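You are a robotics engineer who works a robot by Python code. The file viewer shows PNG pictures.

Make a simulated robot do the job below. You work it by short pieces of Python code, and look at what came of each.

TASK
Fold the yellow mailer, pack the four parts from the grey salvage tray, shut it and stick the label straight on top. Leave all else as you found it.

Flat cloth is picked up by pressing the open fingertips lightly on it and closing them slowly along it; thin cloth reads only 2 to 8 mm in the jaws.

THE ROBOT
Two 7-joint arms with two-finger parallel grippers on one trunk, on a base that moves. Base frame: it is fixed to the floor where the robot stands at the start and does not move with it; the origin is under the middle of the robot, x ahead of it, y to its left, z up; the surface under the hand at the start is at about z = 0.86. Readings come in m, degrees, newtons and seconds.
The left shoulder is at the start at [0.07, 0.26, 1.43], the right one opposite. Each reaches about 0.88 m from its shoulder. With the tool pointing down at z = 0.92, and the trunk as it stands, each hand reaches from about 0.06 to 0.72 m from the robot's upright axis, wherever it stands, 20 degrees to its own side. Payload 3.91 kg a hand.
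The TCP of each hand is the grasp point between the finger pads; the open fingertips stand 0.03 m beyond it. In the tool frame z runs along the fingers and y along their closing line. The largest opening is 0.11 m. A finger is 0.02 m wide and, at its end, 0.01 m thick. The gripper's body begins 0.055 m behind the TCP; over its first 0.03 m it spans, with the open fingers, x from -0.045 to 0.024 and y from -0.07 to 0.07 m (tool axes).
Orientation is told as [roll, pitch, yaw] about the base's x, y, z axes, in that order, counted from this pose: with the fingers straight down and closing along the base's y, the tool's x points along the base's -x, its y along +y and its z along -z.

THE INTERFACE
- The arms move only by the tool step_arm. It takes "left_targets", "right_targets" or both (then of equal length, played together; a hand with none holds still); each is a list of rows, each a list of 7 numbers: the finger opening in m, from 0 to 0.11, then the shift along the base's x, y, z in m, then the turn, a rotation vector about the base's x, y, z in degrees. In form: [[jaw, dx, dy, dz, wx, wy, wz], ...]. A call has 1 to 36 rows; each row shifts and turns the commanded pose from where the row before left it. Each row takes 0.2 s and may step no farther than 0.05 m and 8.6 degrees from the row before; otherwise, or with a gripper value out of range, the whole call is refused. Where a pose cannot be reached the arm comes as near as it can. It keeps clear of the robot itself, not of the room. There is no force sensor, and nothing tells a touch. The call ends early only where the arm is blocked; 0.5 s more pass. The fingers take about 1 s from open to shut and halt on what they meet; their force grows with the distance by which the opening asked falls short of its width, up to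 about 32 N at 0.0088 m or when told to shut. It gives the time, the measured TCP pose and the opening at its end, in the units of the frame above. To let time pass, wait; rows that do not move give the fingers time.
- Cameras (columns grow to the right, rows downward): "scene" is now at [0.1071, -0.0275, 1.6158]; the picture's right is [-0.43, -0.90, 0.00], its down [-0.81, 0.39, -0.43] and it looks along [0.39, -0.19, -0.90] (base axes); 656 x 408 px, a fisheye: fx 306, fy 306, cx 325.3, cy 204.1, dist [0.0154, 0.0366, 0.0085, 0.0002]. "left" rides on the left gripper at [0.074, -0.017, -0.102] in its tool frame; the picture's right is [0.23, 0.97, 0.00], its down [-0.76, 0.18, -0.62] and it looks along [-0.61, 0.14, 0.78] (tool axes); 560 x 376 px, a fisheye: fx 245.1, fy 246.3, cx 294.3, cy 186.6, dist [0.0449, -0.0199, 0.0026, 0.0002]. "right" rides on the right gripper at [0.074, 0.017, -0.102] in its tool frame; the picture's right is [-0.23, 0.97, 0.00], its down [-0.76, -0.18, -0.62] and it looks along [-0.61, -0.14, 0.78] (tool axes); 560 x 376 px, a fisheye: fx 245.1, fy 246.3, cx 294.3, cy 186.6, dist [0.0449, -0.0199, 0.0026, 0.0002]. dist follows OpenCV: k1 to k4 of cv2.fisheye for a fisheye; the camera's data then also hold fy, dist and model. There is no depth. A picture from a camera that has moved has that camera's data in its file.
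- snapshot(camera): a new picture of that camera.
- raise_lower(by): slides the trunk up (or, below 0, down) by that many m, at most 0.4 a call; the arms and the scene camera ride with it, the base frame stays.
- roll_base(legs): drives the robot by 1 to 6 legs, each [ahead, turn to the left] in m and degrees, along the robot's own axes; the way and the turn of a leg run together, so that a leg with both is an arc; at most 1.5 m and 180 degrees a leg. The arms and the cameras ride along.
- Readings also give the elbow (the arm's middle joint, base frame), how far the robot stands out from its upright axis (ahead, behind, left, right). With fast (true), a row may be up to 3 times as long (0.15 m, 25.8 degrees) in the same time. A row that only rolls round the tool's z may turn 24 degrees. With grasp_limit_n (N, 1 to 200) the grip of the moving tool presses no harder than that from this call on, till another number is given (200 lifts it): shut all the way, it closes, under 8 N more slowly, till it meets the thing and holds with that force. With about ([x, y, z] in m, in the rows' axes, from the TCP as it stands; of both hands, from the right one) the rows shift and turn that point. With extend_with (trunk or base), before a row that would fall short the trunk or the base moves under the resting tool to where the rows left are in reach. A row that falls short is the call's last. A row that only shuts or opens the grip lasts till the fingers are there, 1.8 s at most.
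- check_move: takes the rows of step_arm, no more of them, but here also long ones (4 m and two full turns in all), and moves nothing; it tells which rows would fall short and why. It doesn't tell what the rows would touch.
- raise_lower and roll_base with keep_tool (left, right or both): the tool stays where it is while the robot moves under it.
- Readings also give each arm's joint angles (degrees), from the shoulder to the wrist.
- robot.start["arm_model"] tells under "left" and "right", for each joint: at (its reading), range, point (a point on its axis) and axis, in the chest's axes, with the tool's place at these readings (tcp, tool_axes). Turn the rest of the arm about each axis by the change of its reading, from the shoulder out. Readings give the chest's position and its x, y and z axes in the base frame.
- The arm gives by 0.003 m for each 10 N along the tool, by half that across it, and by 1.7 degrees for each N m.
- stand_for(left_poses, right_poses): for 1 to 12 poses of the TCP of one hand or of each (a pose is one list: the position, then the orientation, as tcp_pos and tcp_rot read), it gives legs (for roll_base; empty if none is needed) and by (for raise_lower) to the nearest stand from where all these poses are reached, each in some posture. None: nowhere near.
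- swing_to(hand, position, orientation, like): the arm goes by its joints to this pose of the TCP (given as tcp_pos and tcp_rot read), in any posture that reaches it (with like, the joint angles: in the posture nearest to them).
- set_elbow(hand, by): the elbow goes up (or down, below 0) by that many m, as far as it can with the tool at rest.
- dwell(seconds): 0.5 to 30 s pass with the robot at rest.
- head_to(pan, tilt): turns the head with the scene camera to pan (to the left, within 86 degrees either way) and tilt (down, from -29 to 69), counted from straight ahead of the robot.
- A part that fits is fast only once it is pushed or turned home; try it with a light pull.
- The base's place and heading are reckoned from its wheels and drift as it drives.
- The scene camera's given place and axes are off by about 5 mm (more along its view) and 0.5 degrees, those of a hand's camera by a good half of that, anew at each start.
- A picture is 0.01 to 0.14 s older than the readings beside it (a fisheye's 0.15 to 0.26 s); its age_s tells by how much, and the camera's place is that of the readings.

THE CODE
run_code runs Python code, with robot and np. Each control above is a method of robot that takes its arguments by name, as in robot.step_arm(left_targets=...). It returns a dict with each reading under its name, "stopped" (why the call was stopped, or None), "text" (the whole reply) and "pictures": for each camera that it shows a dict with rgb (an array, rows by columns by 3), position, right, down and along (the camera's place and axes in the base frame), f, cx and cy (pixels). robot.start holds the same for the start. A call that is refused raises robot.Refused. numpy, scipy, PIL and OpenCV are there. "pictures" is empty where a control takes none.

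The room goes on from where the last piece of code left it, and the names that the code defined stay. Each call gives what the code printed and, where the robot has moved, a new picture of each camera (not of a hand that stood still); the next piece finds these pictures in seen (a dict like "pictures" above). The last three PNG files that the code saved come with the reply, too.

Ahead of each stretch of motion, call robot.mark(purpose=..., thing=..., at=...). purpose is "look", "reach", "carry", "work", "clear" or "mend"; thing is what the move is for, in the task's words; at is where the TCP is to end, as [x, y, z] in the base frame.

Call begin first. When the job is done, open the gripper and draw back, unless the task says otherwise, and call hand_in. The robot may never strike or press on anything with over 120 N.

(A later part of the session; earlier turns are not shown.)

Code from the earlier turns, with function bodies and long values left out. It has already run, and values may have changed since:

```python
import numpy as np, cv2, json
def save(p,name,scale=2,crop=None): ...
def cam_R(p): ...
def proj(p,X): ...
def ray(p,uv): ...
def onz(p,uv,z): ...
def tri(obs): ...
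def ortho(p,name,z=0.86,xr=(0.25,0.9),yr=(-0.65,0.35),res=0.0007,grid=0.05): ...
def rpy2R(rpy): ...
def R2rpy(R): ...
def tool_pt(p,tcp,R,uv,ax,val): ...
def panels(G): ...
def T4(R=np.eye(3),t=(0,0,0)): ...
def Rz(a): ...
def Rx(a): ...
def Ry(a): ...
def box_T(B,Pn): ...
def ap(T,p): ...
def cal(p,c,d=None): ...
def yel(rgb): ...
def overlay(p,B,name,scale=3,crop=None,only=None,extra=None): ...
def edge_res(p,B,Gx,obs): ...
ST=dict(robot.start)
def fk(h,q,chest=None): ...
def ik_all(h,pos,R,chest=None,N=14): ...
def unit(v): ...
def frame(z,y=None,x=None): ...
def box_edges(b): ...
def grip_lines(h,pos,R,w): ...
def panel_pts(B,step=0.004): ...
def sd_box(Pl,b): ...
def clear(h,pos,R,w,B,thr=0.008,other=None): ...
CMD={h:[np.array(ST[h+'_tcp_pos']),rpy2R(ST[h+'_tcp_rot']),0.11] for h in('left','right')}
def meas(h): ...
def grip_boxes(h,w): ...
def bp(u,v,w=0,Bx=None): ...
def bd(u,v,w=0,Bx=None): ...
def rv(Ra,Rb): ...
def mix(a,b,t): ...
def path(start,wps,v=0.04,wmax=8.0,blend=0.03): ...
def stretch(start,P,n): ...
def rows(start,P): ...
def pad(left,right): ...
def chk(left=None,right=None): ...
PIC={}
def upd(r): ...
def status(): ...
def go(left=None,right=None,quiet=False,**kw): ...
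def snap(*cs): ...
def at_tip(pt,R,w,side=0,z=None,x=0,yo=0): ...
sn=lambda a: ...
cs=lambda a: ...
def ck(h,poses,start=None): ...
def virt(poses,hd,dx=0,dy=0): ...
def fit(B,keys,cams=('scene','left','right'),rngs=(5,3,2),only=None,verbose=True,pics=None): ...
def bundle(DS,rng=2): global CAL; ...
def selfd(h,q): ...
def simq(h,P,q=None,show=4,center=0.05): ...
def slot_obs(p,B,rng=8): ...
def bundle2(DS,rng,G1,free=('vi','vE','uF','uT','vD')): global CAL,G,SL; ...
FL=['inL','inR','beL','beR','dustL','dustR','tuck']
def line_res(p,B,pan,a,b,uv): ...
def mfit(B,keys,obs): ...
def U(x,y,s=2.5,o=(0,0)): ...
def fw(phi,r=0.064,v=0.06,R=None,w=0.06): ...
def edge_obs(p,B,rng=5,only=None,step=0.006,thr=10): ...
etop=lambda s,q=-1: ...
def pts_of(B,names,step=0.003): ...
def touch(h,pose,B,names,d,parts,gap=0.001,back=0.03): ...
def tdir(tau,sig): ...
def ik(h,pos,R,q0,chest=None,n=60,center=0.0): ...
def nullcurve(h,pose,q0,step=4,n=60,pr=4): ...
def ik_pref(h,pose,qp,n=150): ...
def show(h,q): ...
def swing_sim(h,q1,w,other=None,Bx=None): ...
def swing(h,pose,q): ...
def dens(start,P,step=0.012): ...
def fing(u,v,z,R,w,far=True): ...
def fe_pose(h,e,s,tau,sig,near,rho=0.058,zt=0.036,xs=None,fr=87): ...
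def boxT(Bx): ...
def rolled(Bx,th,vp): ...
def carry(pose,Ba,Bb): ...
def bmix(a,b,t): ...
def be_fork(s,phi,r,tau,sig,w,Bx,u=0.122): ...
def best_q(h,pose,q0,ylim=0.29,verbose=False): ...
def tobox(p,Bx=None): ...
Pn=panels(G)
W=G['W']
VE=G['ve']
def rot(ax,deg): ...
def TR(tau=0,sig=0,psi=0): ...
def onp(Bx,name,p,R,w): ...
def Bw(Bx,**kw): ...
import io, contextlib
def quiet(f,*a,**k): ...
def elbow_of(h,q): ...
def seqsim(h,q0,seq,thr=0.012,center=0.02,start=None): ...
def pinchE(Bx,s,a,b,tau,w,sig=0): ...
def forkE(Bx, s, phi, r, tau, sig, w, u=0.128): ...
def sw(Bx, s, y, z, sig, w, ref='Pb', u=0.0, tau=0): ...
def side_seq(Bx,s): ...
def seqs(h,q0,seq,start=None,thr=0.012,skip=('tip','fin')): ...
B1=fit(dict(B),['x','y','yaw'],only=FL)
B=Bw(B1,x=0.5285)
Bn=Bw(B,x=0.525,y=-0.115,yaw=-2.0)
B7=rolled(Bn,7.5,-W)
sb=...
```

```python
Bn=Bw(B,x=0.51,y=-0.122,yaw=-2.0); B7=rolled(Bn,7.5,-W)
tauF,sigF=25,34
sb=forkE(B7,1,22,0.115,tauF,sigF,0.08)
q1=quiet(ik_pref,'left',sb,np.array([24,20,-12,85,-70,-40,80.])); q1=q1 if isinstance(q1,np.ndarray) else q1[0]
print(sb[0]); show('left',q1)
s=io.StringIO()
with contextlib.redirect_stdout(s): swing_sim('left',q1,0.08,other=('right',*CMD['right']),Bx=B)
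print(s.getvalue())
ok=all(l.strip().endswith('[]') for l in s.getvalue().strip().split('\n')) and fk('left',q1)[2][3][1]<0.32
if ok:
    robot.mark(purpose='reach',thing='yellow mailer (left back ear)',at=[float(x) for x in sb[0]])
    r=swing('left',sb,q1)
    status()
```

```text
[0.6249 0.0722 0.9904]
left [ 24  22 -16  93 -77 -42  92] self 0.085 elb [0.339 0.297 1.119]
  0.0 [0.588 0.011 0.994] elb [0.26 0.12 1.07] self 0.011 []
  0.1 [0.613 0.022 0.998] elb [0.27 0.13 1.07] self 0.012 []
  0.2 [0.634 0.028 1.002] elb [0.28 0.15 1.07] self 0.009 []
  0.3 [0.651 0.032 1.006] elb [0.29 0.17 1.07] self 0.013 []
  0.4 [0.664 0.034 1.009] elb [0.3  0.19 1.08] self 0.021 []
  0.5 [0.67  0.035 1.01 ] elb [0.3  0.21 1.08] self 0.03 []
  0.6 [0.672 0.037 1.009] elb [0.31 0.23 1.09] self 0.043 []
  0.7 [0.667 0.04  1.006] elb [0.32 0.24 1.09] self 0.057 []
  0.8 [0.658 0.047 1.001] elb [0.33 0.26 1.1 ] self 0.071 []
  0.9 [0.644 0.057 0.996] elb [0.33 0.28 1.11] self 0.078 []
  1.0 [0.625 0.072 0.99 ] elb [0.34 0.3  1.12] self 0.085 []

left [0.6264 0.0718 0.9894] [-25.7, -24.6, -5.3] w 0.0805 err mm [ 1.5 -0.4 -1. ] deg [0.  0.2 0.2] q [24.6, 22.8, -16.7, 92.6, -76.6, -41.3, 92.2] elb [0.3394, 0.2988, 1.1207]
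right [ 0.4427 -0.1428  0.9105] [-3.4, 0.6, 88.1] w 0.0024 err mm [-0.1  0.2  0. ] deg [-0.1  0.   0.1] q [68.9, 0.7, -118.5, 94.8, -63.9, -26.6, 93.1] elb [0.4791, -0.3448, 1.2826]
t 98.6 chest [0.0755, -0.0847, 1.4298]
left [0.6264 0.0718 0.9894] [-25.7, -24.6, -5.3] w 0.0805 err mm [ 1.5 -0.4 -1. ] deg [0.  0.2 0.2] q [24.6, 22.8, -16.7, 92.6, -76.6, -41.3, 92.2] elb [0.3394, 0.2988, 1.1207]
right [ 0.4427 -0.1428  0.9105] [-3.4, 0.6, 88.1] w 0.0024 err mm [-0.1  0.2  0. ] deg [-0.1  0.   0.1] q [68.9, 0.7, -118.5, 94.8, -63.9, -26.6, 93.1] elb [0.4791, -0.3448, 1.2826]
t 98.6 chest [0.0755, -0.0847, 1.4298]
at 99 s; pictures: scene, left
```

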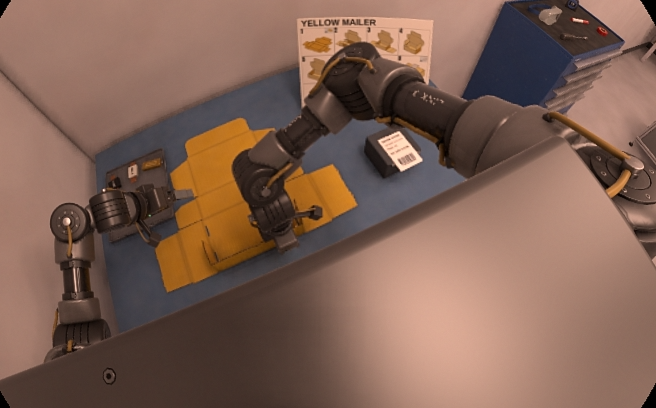

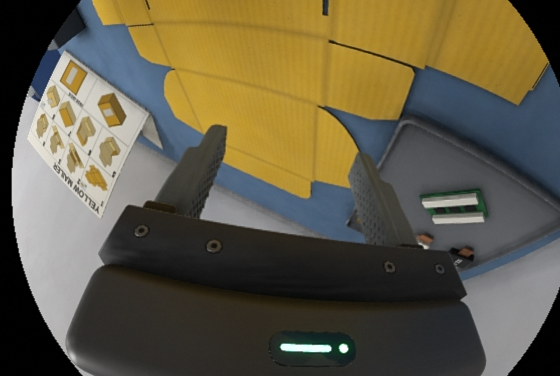

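```python
KEEP={'l1':PIC['left'],'s1':PIC['scene']}
gR=[CMD['right'][0].copy(),CMD['right'][1].copy(),0.0]
n=8
def ease(t): return t*t*(3-2*t)
PRr=[carry(gR,B,rolled(bmix(B,Bn,ease((i+1)/n)),7.5*ease((i+1)/n),-W)) for i in range(n)]
pre=forkE(B7,1,-6,0.098,tauF,sigF,0.05)
PLl=[mix(CMD['left'],pre,ease((i+1)/n)**1.5) for i in range(n)]
PRr+= [PRr[-1]]; PLl+=[PLl[-1]]
bad=False
for i in range(n):
    Bx=rolled(bmix(B,Bn,ease((i+1)/n)),7.5*ease((i+1)/n),-W)
    c=clear('left',*PLl[i],Bx,thr=0.012,other=('right',*PRr[i])); print(i,np.round(PLl[i][0],3),c); bad|=any(x[2]<6 for x in c)
print(chk(PLl,PRr))
if not bad:
    robot.mark(purpose='work',thing='yellow mailer (tip it to reach under the left back ear)',at=[float(x) for x in pre[0]])
    go(PLl,PRr)
    snap()
    overlay(PIC['scene'],B7,'s.png',4,crop=(90,90,390,310))
    overlay(PIC['left'],B7,'l.png',2)
```

```text
0 [0.625 0.072 0.99 ] []
1 [0.625 0.073 0.987] []
2 [0.626 0.074 0.98 ] []
3 [0.626 0.076 0.969] []
4 [0.627 0.078 0.957] []
5 [0.628 0.081 0.944] []
6 [0.629 0.083 0.934] []
7 [0.629 0.083 0.93 ] [('tip-', 'beL', 10.9)]
check 9 rows: every row is in reach
None
NOTE ["left joints allow a turn about the tool's z of: [310.0, -130.0]", "right joints allow a turn about the tool's z of: [90.0, -270.0]"]
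left [0.6292 0.0829 0.9298] [-26.0, -24.9, -5.4] w 0.0502 err mm [ 0.4 -0.3 -0.6] deg [-0.3 -0.1 -0. ] q [21.8, 24.2, -21.4, 83.5, -61.7, -35.9, 77.9] elb [0.3229, 0.3048, 1.1135]
right [ 0.4222 -0.1902  0.9166] [-3.4, -6.6, 87.8] w 0.0024 err mm [-1.5  0.2 -1.3] deg [-0.4 -0.   0.1] q [68.4, 13.7, -118.6, 107.3, -55.4, -33.1, 86.9] elb [0.4668, -0.4292, 1.2762]
t 101.1 chest [0.0755, -0.0845, 1.4294]
at 101 s; pictures: scene, right, left, s.png, l.png
```

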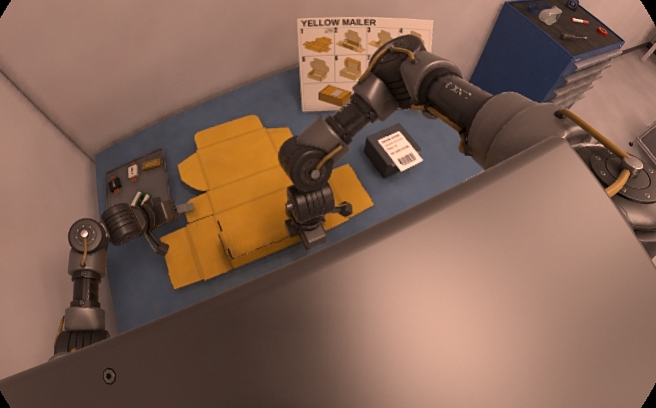

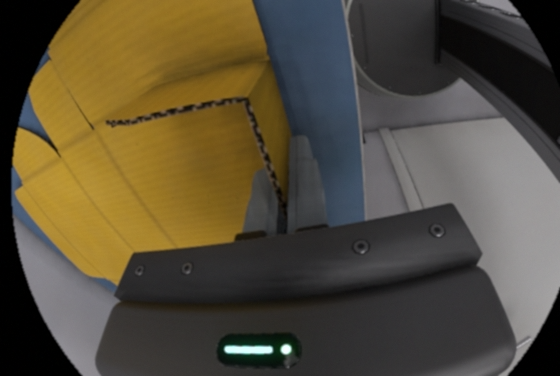

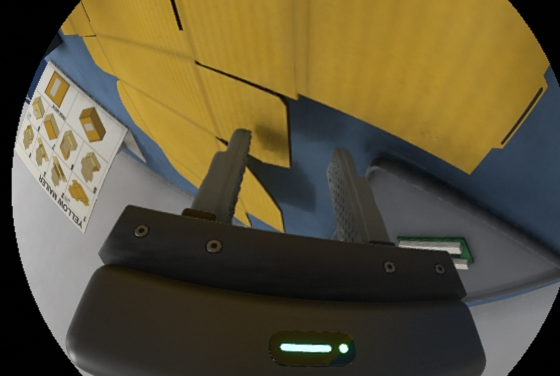

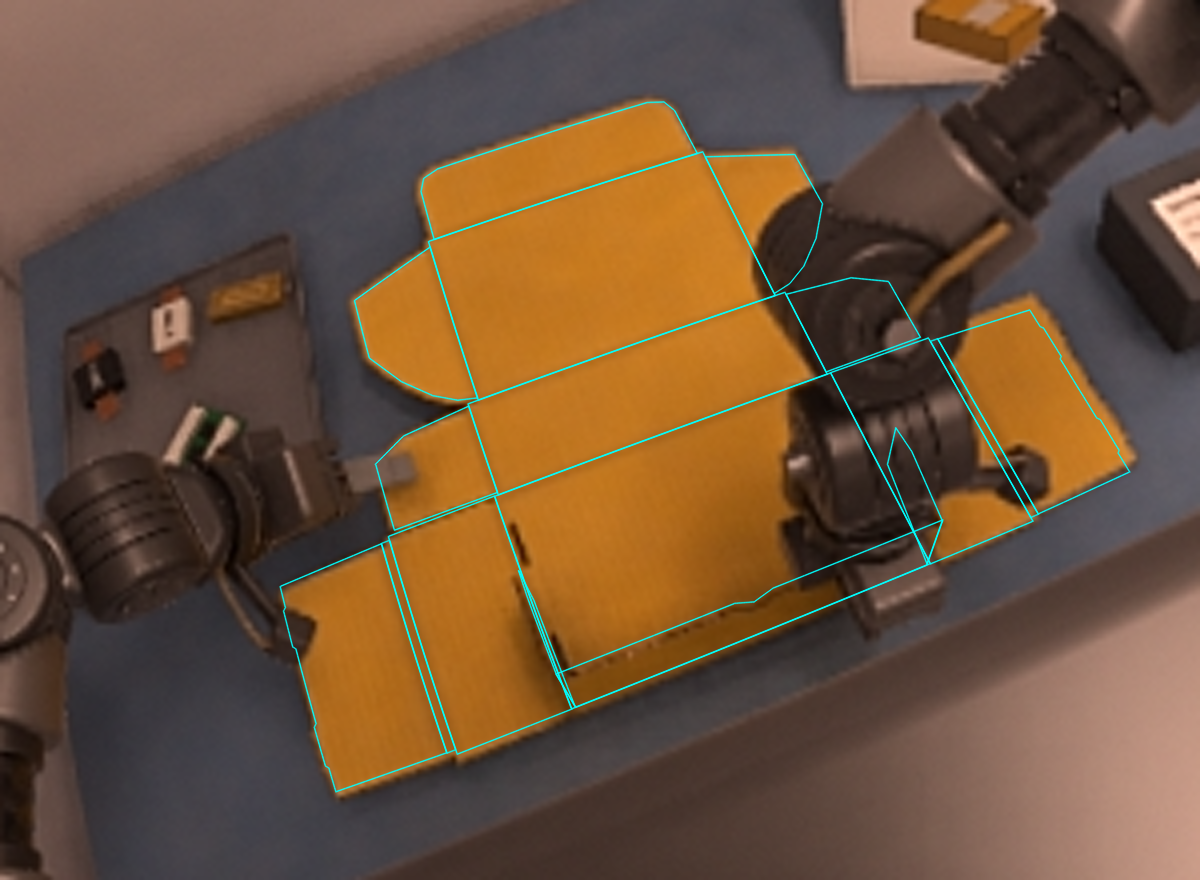

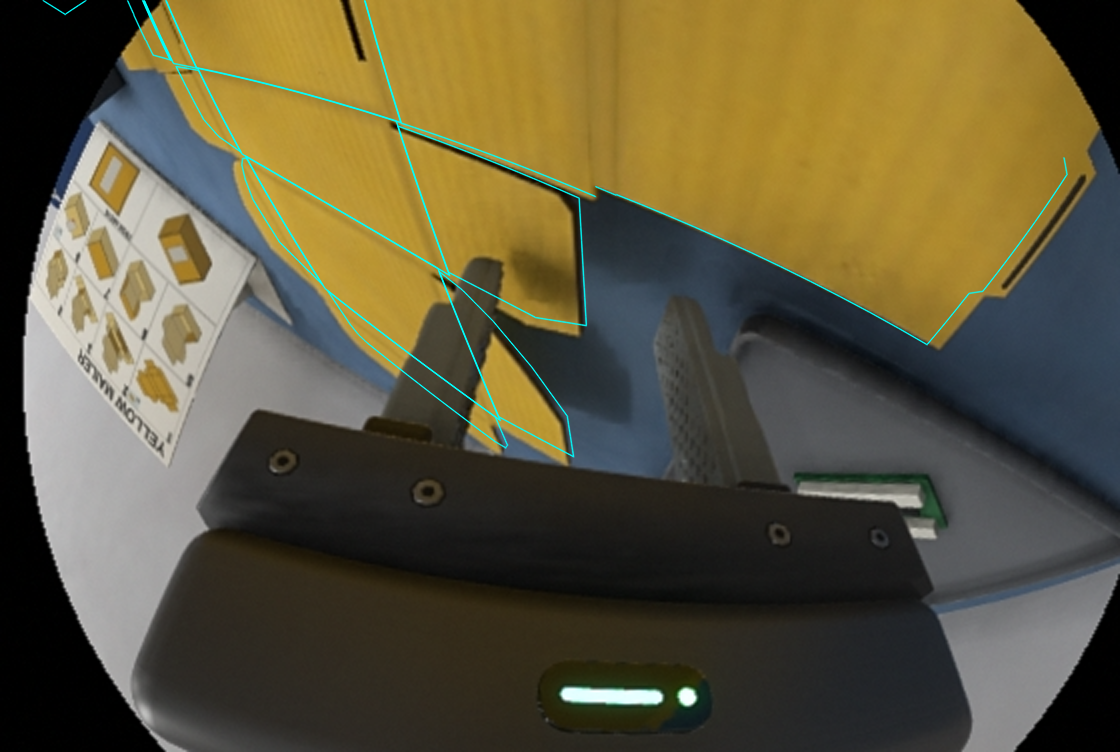

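```python
KEEP['l2']=PIC['left']; KEEP['s2']=PIC['scene']
def tipcorners(pose,s):
    p,R,w=pose; return [p+R@np.array([x,s*y,0.03]) for x in (-0.01,0.01) for y in (w/2,w/2+0.0085)]
def ear_eff(pose,Bx,s):
    Ti=np.linalg.inv(box_T(Bx,Pn)['back']); o=[]
    for c in tipcorners(pose,s):
        c=Ti[:3,:3]@c+Ti[:3,3]; o.append((round(np.degrees(np.arctan2(c[2],s*c[1]-VE)),1),round(np.hypot(c[2],s*c[1]-VE),4),round(c[0],3)))
    return o
for ph in [140,143,146,150]: print(ph,ear_eff(forkE(Bn,1,ph,0.064,tauF,sigF,0.05,u=0.126),Bn,1))
keys=[(7.5,-11,0.08),(7.5,-13,0.066),(6.5,-3,0.064),(4.5,10,0.064),(2,27,0.064),(0.5,45,0.064),(0,63,0.064),(0,82,0.064),(0,100,0.064),(0,118,0.064),(0,133,0.064),(0,142,0.064),(0,145,0.064)]
PLl=[];PRr=[]
for ro,ph,r_ in keys:
    Bx=rolled(Bn,ro,-W); PLl.append(forkE(Bx,1,ph,r_,tauF,sigF,0.05,u=0.126))
    g=carry(gR,B,Bx)
    if ro==0: g[0]=g[0]-[0,0,0.002]
    PRr.append(g)
    print(ro,ph,np.round(PLl[-1][0],3),[c for c in clear('left',*PLl[-1],Bw(Bx,beL=max(0,ph)),thr=0.012,other=('right',*g)) if c[:2]!=('tip+','beL')])
chk(PLl,PRr)
```

```text
140 [(np.float64(137.2), np.float64(0.0668), np.float64(0.135)), (np.float64(135.6), np.float64(0.0587), np.float64(0.137)), (np.float64(143.0), np.float64(0.0614), np.float64(0.117)), (np.float64(142.2), np.float64(0.0532), np.float64(0.119))]
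143 [(np.float64(140.1), np.float64(0.0666), np.float64(0.135)), (np.float64(138.9), np.float64(0.0585), np.float64(0.137)), (np.float64(146.1), np.float64(0.0615), np.float64(0.117)), (np.float64(145.8), np.float64(0.0533), np.float64(0.119))]
146 [(np.float64(143.0), np.float64(0.0665), np.float64(0.135)), (np.float64(142.2), np.float64(0.0582), np.float64(0.137)), (np.float64(149.3), np.float64(0.0617), np.float64(0.117)), (np.float64(149.4), np.float64(0.0535), np.float64(0.119))]
150 [(np.float64(146.8), np.float64(0.0662), np.float64(0.135)), (np.float64(146.6), np.float64(0.058), np.float64(0.137)), (np.float64(153.4), np.float64(0.062), np.float64(0.117)), (np.float64(154.1), np.float64(0.0538), np.float64(0.119))]
7.5 -11 [0.626 0.065 0.923] [('tip-', 'beL', 6.0)]
7.5 -13 [0.626 0.051 0.922] [('fin+', 'beL', 10.5), ('tip-', 'beL', 6.4)]
6.5 -3 [0.626 0.05  0.928] []
4.5 10 [0.626 0.05  0.931] []
2 27 [0.626 0.047 0.936] []
0.5 45 [0.625 0.037 0.944] []
0 63 [0.625 0.021 0.954] []
0 82 [0.624 0.001 0.96 ] []
0 100 [ 0.623 -0.019  0.96 ] []
0 118 [ 0.623 -0.038  0.953] []
0 133 [ 0.622 -0.052  0.943] []
0 142 [ 0.622 -0.058  0.936] []
0 145 [ 0.622 -0.06   0.933] []
check 13 rows: every row is in reach
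at 101 s; pictures: scene
```

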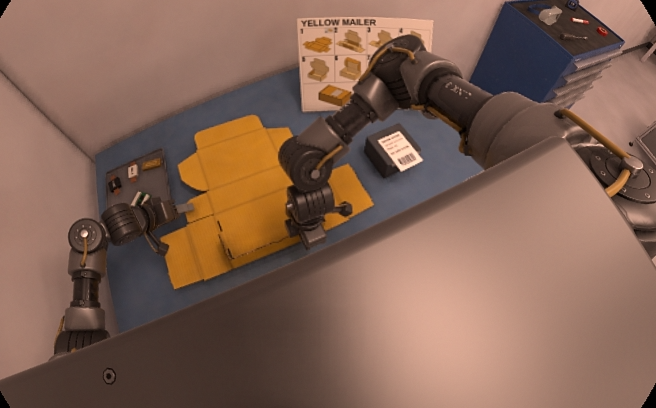

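```python
robot.mark(purpose='work',thing='yellow mailer (fold the left back ear)',at=[float(x) for x in PLl[-1][0]])
go(PLl,PRr)
r=robot.dwell(seconds=7); upd(r)
snap()
Bx=Bw(Bn,beL=149)
Bf=fit(Bx,['x','y','yaw'],only=[k for k in FL if k!='beL'])
overlay(PIC['scene'],Bf,'s.png',4,crop=(90,90,390,310))
overlay(PIC['left'],Bf,'l.png',2)
```

```text
NOTE ["left joints allow a turn about the tool's z of: [320.0, -100.0]", "right joints allow a turn about the tool's z of: [80.0, -270.0]"]
left [ 0.6215 -0.0606  0.9323] [-34.0, -25.0, -1.9] w 0.0502 err mm [-0.3 -0.3 -0.9] deg [-0.   0.   0.1] q [22.4, 11.3, -27.2, 80.9, -52.0, -40.0, 76.5] elb [0.3269, 0.2211, 1.0946]
right [ 0.4232 -0.1824  0.9103] [-3.3, 0.9, 87.7] w 0.0028 err mm [-0.8  1.   1.8] deg [-0.4  0.1  0. ] q [68.5, 6.4, -119.4, 102.2, -64.2, -30.6, 94.7] elb [0.4757, -0.3822, 1.2762]
t 104.1 chest [0.0736, -0.0865, 1.4291]
{'scene': 154, 'left': 76, 'right': 75} med 0.97 {'x': 0.5096, 'y': -0.1222, 'yaw': -2.0275}
at 111 s; pictures: scene, right, left, s.png, l.png
```

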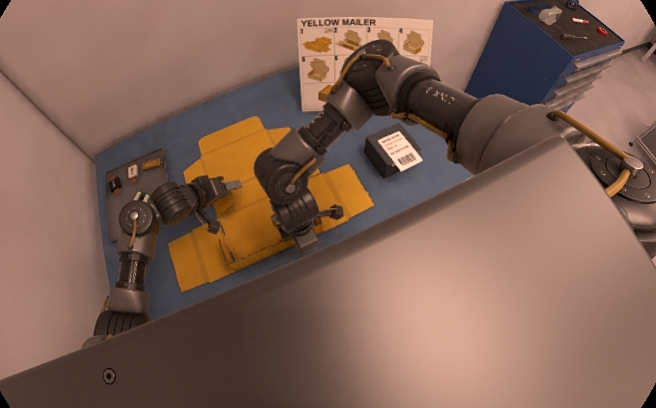

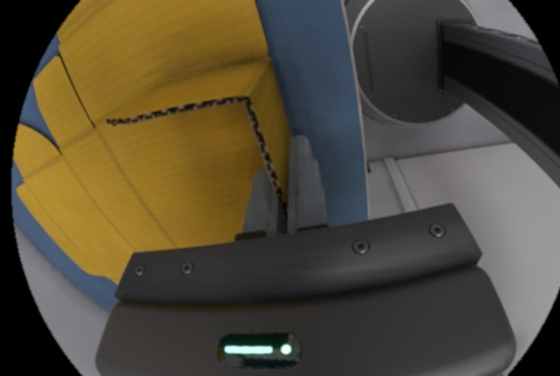

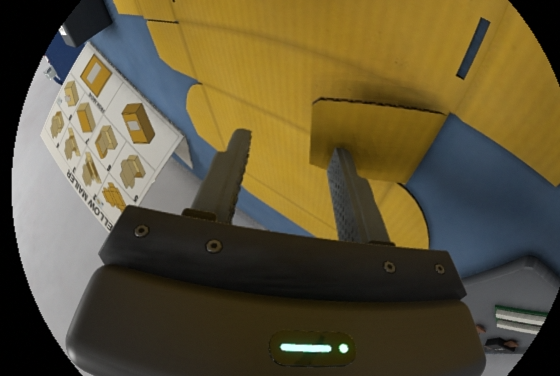

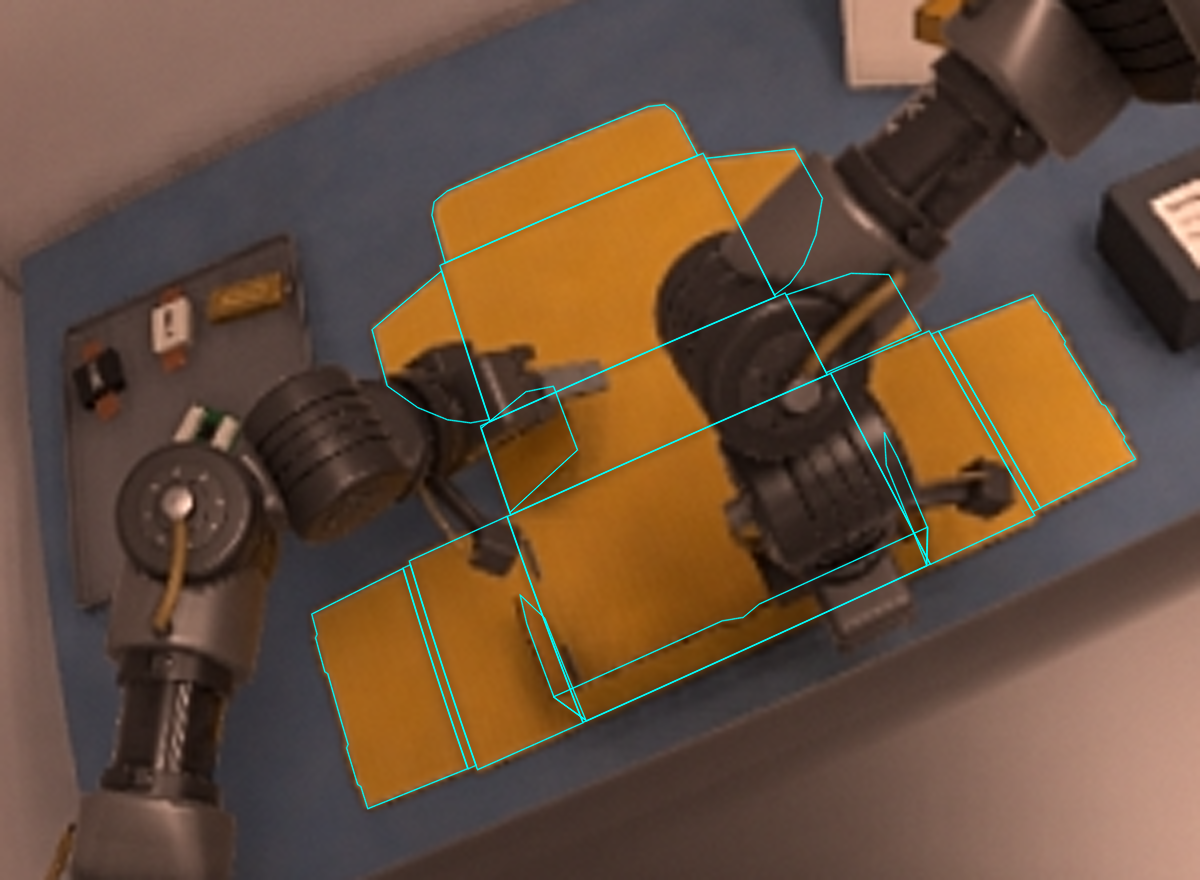

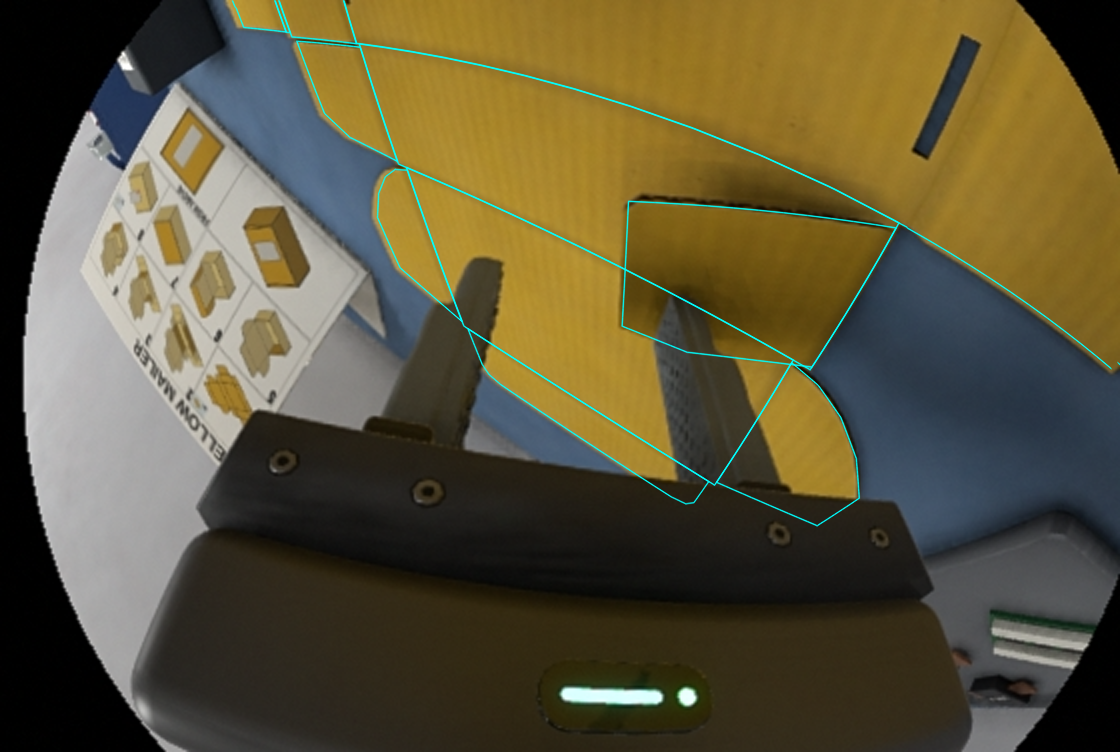

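```python
B=Bw(Bn,beL=90)
aL,bL,tL=0.054,0.06,-3
wps=[forkE(B,1,128,0.064,tauF,sigF,0.05,u=0.126),forkE(B,1,108,0.063,tauF-4,sigF-5,0.05,u=0.127),forkE(B,1,88,0.062,14,20,0.05,u=0.13),pinchE(B,1,aL,0.078,4,0.046,sig=-7),pinchE(B,1,aL,bL,tL,0.03)]
P=path(CMD['left'],wps,v=0.025,wmax=6.5,blend=0.015); P+=[P[-1]]
for p in P: print(np.round(p[0],3),round(p[2],3),clear('left',*p,Bw(B,beL=90),thr=0.008,other=('right',*CMD['right'])))
q=simq('left',P,show=3)
chk(P,None)
```

```text
[ 0.623 -0.043  0.949] 0.05 [('fin+', 'beL', 0.5)]
[ 0.628 -0.03   0.956] 0.05 [('tip+', 'beL', -2.1), ('fin+', 'beL', 7.2)]
[ 0.632 -0.021  0.958] 0.05 [('tip+', 'beL', -4.0)]
[ 0.637 -0.015  0.955] 0.049 [('tip+', 'beL', 3.6)]
[ 0.641 -0.01   0.949] 0.048 []
[ 0.646 -0.007  0.942] 0.046 []
[ 0.648 -0.005  0.932] 0.04 []
[ 0.648 -0.005  0.921] 0.03 []
[ 0.648 -0.005  0.921] 0.03 []
left 0 [ 24  13 -25  84 -58 -42  82] e 0.0 0.0 self 0.085 elb [0.34 0.23 1.1 ]
left 3 [ 36  12 -32  75 -77 -51 106] e 0.0 0.0 self 0.075 elb [0.4  0.22 1.14]
left 6 [ 50   6 -45  50 -81 -50 112] e 0.0 0.0 self 0.075 elb [0.46 0.17 1.2 ]
left 8 [ 54   2 -49  37 -80 -49 108] e 0.0 0.0 self 0.076 elb [0.47 0.14 1.22]
check 9 rows: every row is in reach
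at 111 s; pictures: scene
```

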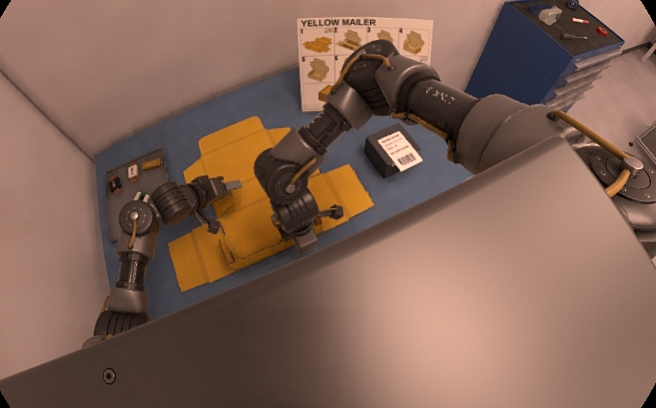

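```python
robot.mark(purpose='reach',thing='yellow mailer (pinch the left back ear)',at=[float(x) for x in P[-1][0]])
go(P,None)
snap()
overlay(PIC['left'],B,'l.png',3,crop=(130,0,480,260))
overlay(PIC['scene'],B,'s.png',4,crop=(90,90,390,310))
```

```text
NOTE ["left joints allow a turn about the tool's z of: [340.0, -210.0]"]
left [ 0.6468 -0.0046  0.9217] [0.1, 3.0, -2.0] w 0.0306 err mm [-1.3  0.2  0.4] deg [ 0.1 -0.  -0. ] q [52.5, 1.4, -44.3, 36.9, -79.9, -53.5, 106.7] elb [0.4696, 0.1443, 1.2166]
right [ 0.4229 -0.1825  0.91  ] [-3.3, 1.3, 87.8] w 0.0026 err mm [-1.1  0.9  1.5] deg [-0.8  0.1  0.1] q [68.5, 6.1, -119.5, 102.0, -64.5, -30.5, 94.7] elb [0.4738, -0.382, 1.2768]
t 113.3 chest [0.0733, -0.0862, 1.4293]
at 113 s; pictures: scene, left, l.png, s.png
```

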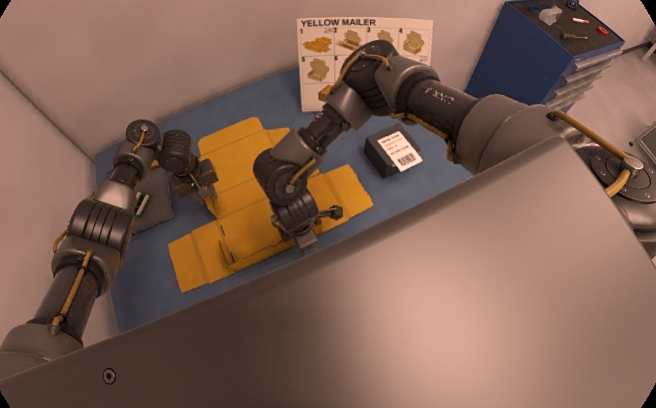

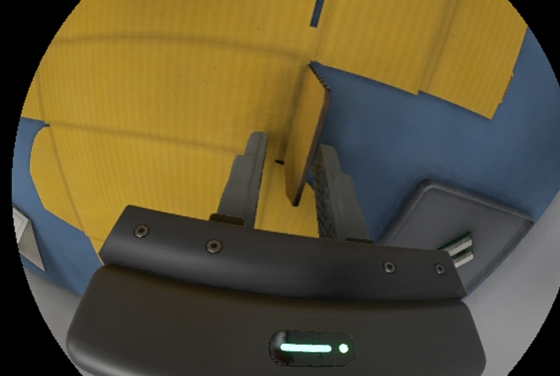

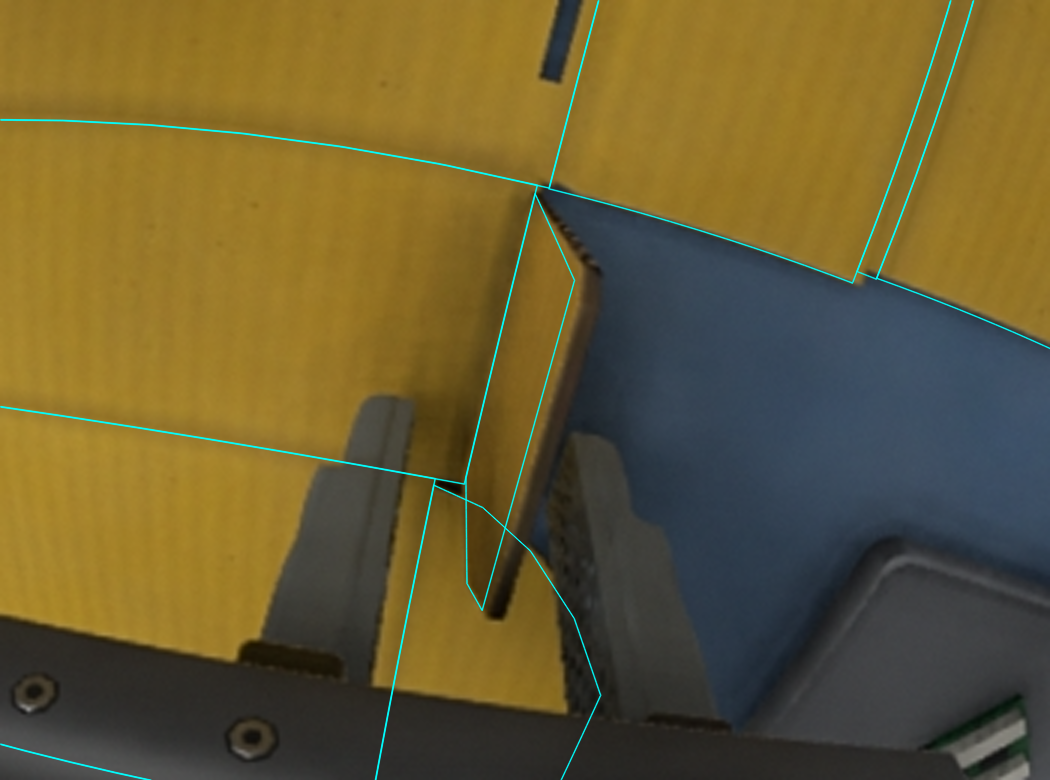

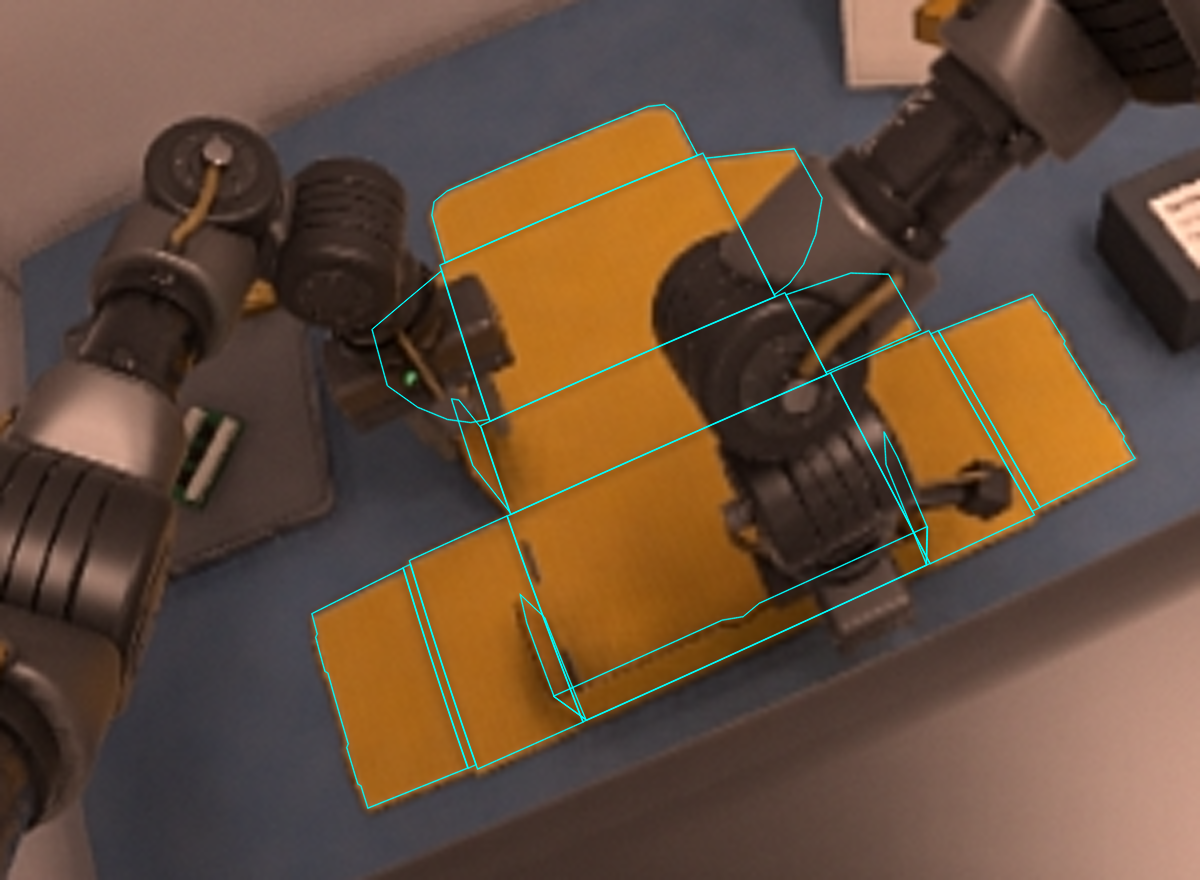

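```python
save(KEEP['s2'],'s.png',8,crop=(350,110,440,190))
p=KEEP['s2']
for uv in [(365,152),(383.5,177),(365,138),(382,160)]:
    print(uv,onz(p,uv,0.86),onz(p,uv,0.93))
```

```text
(365, 152) [ 0.5848 -0.4753  0.86  ] [ 0.5469 -0.4424  0.93  ]
(383.5, 177) [ 0.4853 -0.4765  0.86  ] [ 0.4566 -0.4435  0.93  ]
(365, 138) [ 0.63   -0.5039  0.86  ] [ 0.5879 -0.4684  0.93  ]
(382, 160) [ 0.5365 -0.5053  0.86  ] [ 0.5031 -0.4697  0.93  ]
at 113 s; pictures: s.png
```

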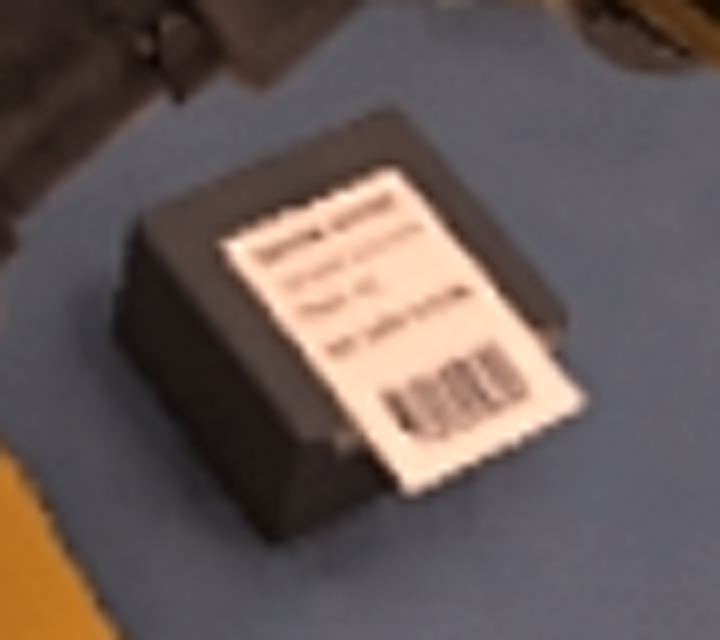

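```python
OBS={'disp':([0.44,-0.60,0.86],[0.595,-0.472,0.935]),'tray':([0.665,0.10,0.86],[0.96,0.35,0.885])}
def gpts(h,pose):
    L=grip_lines(h,*pose); return np.array([a+(b-a)*t for a,b in L for t in (0,0.25,0.5,0.75,1)])
def obst(h,pose,thr=0.02):
    X=gpts(h,pose); o=[]
    for k,(lo,hi) in OBS.items():
        d=np.linalg.norm(np.maximum(np.maximum(np.array(lo)-X,X-np.array(hi)),0),axis=1).min()
        if d<thr: o.append((k,round(d*1000,1)))
    return o
def LE(bk,w=0.0,Bx=None,dz=0):
    Bx=B if Bx is None else Bx
    p=pinchE(Bw(Bx,back=bk),1,aL,bL,tL,w); p[0]=p[0]+[0,0,dz]; return p
B25=Bw(B,back=25,lid=-22)
tauR,sigR=0,34
g=CMD['right']
upR=[g[0]+[0.0,-0.004,0.075],g[1],0.03]
preR=forkE(B25,-1,-3,0.10,tauR,sigR,0.05,u=0.126)
hiR=forkE(B25,-1,35,0.125,tauR,sigR-4,0.05,u=0.11)
mid=mix(upR,hiR,0.5); mid[0]=mid[0]+[0,0,0.025]
PRr=[[g[0]+[0,0,0.002],g[1],0.02]]+path([g[0]+[0,0,0.002],g[1],0.02],[upR,mid,hiR,preR],v=0.035,wmax=8.0,blend=0.03)
n=len(PRr); print(n)
bks=[0,0,0]+[25*ease((i+1)/7) for i in range(7)]; bks+=[25]*(n+1-len(bks)); PRr+=[PRr[-1]]
PLl=[LE(b_,dz=-0.001) for b_ in bks]
for a_,b_,bk in zip(PLl,PRr,bks):
    print(round(bk),np.round(b_[0],3),np.round(R2rpy(b_[1])),round(b_[2],3),clear('right',*b_,Bw(B,back=bk,lid=-bk*0.8),thr=0.012,other=('left',*a_)),obst('right',b_))
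simq('right',PRr,show=4); simq('left',PLl,show=5)
chk(PLl,PRr)
```

```text
16
0 [ 0.424 -0.183  0.91 ] [-3.  1. 88.] 0.02 [('tip+', 'front', 11.1), ('fin+', 'front', 11.3), ('tip-', 'front', 8.6), ('fin-', 'front', 8.4)] []
0 [ 0.424 -0.185  0.945] [-3.  1. 88.] 0.025 [('tip+', 'front', 11.6)] []
0 [ 0.429 -0.192  0.977] [-3. -1. 85.] 0.03 [('tip+', 'front', 11.2)] []
1 [ 0.441 -0.206  0.988] [-2. -5. 78.] 0.032 [] []
5 [ 0.453 -0.219  0.992] [-1. -8. 71.] 0.034 [] []
10 [ 0.465 -0.233  0.995] [  1. -12.  64.] 0.036 [] []
15 [ 0.477 -0.246  0.999] [  3. -15.  57.] 0.038 [] []
20 [ 0.489 -0.259  1.   ] [  6. -18.  49.] 0.039 [] []
24 [ 0.501 -0.273  0.999] [  9. -20.  41.] 0.041 [] []
25 [ 0.513 -0.286  0.995] [ 13. -22.  33.] 0.043 [] []
25 [ 0.525 -0.299  0.99 ] [ 17. -24.  25.] 0.045 [] []
25 [ 0.537 -0.313  0.985] [ 21. -25.  17.] 0.046 [] []
25 [ 0.549 -0.326  0.979] [ 25. -25.   8.] 0.048 [] []
25 [ 0.568 -0.339  0.965] [ 30. -25.  -0.] 0.05 [] []
25 [ 0.589 -0.343  0.939] [ 32. -25.  -2.] 0.05 [] []
25 [ 0.61  -0.343  0.911] [ 34. -25.  -2.] 0.05 [('tip-', 'TABLE', 7.5)] []
25 [ 0.61  -0.343  0.911] [ 34. -25.  -2.] 0.05 [('tip-', 'TABLE', 7.5)] []
right 0 [  68    7 -118  102  -65  -31   94] e 0.0 0.0 self 0.095 elb [ 0.47 -0.39  1.27]
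right 4 [  76   21 -112  116  -63  -26  106] e 0.0 0.0 self 0.099 elb [ 0.47 -0.48  1.33]
right 8 [  70   40 -102  113  -48  -23  105] e 0.0 0.0 self 0.102 elb [ 0.4  -0.58  1.32]
right 12 [ 60  50 -96 105 -29 -16 110] e 0.0 0.0 self 0.106 elb [ 0.34 -0.63  1.29]
right 16 [ 53  43 -95  80 -19   1 107] e 0.0 0.0 self 0.103 elb [ 0.35 -0.6   1.25]
left 0 [ 53   1 -44  36 -79 -53 106] e 0.0 0.0 self 0.072 elb [0.47 0.14 1.22]
left 5 [ 46   7 -47  59 -81 -58 118] e 0.0 0.0 self 0.066 elb [0.45 0.18 1.18]
left 10 [ 39  15 -54  83 -71 -66 122] e 0.0 0.0 self 0.055 elb [0.41 0.23 1.15]
left 15 [ 38  14 -52  83 -71 -67 120] e 0.0 0.0 self 0.054 elb [0.41 0.23 1.15]
left 16 [ 38  14 -52  83 -71 -67 120] e 0.0 0.0 self 0.054 elb [0.41 0.23 1.15]
check 17 rows: every row is in reach
at 113 s; pictures: scene
```

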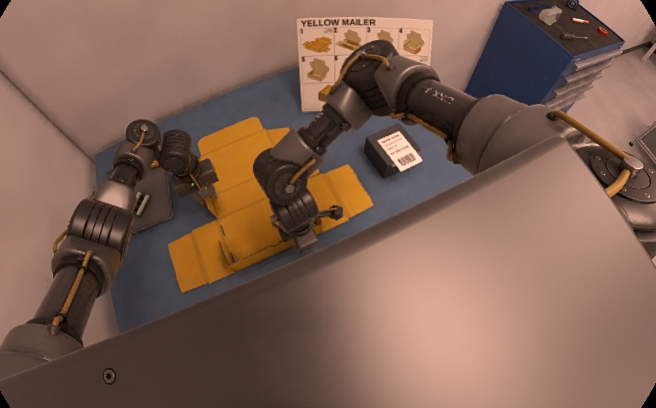

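```python
BK1=32
B25=Bw(B,back=BK1,lid=-25)
tauR,sigR=-8,34
preR=forkE(B25,-1,-3,0.10,tauR,sigR,0.05,u=0.127)
hiR=forkE(B25,-1,30,0.125,tauR,sigR-4,0.05,u=0.115)
mid=mix(upR,hiR,0.5); mid[0]=mid[0]+[0,0,0.025]
r0=[g[0].copy(),g[1],0.0]; r1=[g[0].copy(),g[1],0.022]
PRr=[r0,r1]+path(r1,[upR,mid,hiR,preR],v=0.035,wmax=8.0,blend=0.03)
n=len(PRr)
bks=[0,0,0,0]+[BK1*ease((i+1)/8) for i in range(8)]; bks+=[BK1]*(n+1-len(bks)); PRr+=[PRr[-1]]
PLl=[LE(b_,dz=-0.001 if i>1 else 0) for i,b_ in enumerate(bks)]
bad=False
for i,(a_,b_,bk) in enumerate(zip(PLl,PRr,bks)):
    c=clear('right',*b_,Bw(B,back=bk,lid=-bk*0.6),thr=0.012,other=('left',*a_))+obst('right',b_)
    if i>1: bad|=any(x[-1]<6 for x in c)
    if c: print(i,c)
chk(PLl,PRr)
if not bad:
    robot.mark(purpose='work',thing='yellow mailer (lift the back wall, go to the right back ear)',at=[float(x) for x in preR[0]])
    go(PLl,PRr)
    snap()
    overlay(PIC['scene'],B25,'s.png',4,crop=(90,90,390,310))
    overlay(PIC['right'],B25,'r.png',2)
    overlay(PIC['left'],B25,'l.png',2)
```

```text
0 [('tip+', 'front', 1.2), ('fin+', 'front', 1.4), ('tip-', 'front', -1.5), ('fin-', 'front', -1.7)]
1 [('tip-', 'front', 9.5), ('fin-', 'front', 9.3)]
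3 [('tip+', 'front', 10.4)]
check 18 rows: every row is in reach
NOTE ["left joints allow a turn about the tool's z of: [350.0, -190.0]", "right joints allow a turn about the tool's z of: [120.0, -300.0]"]
left [ 0.6086 -0.0058  0.9417] [0.0, -28.5, -2.1] w 0.0023 err mm [ 0.5 -2.4  1.9] deg [ 0.   0.5 -0.1] q [36.0, 18.2, -57.4, 90.8, -58.0, -71.1, 115.2] elb [0.3939, 0.2514, 1.1419]
right [ 0.6085 -0.3446  0.9171] [34.2, -24.1, -2.0] w 0.0499 err mm [-0.6 -1.2 -0.2] deg [ 0.2 -0.1  0.1] q [55.2, 43.3, -97.6, 81.3, -18.1, 1.4, 108.8] elb [0.3599, -0.6002, 1.2562]
t 119.2 chest [0.0741, -0.0868, 1.4312]
at 119 s; pictures: scene, right, left, s.png, r.png, l.png
```

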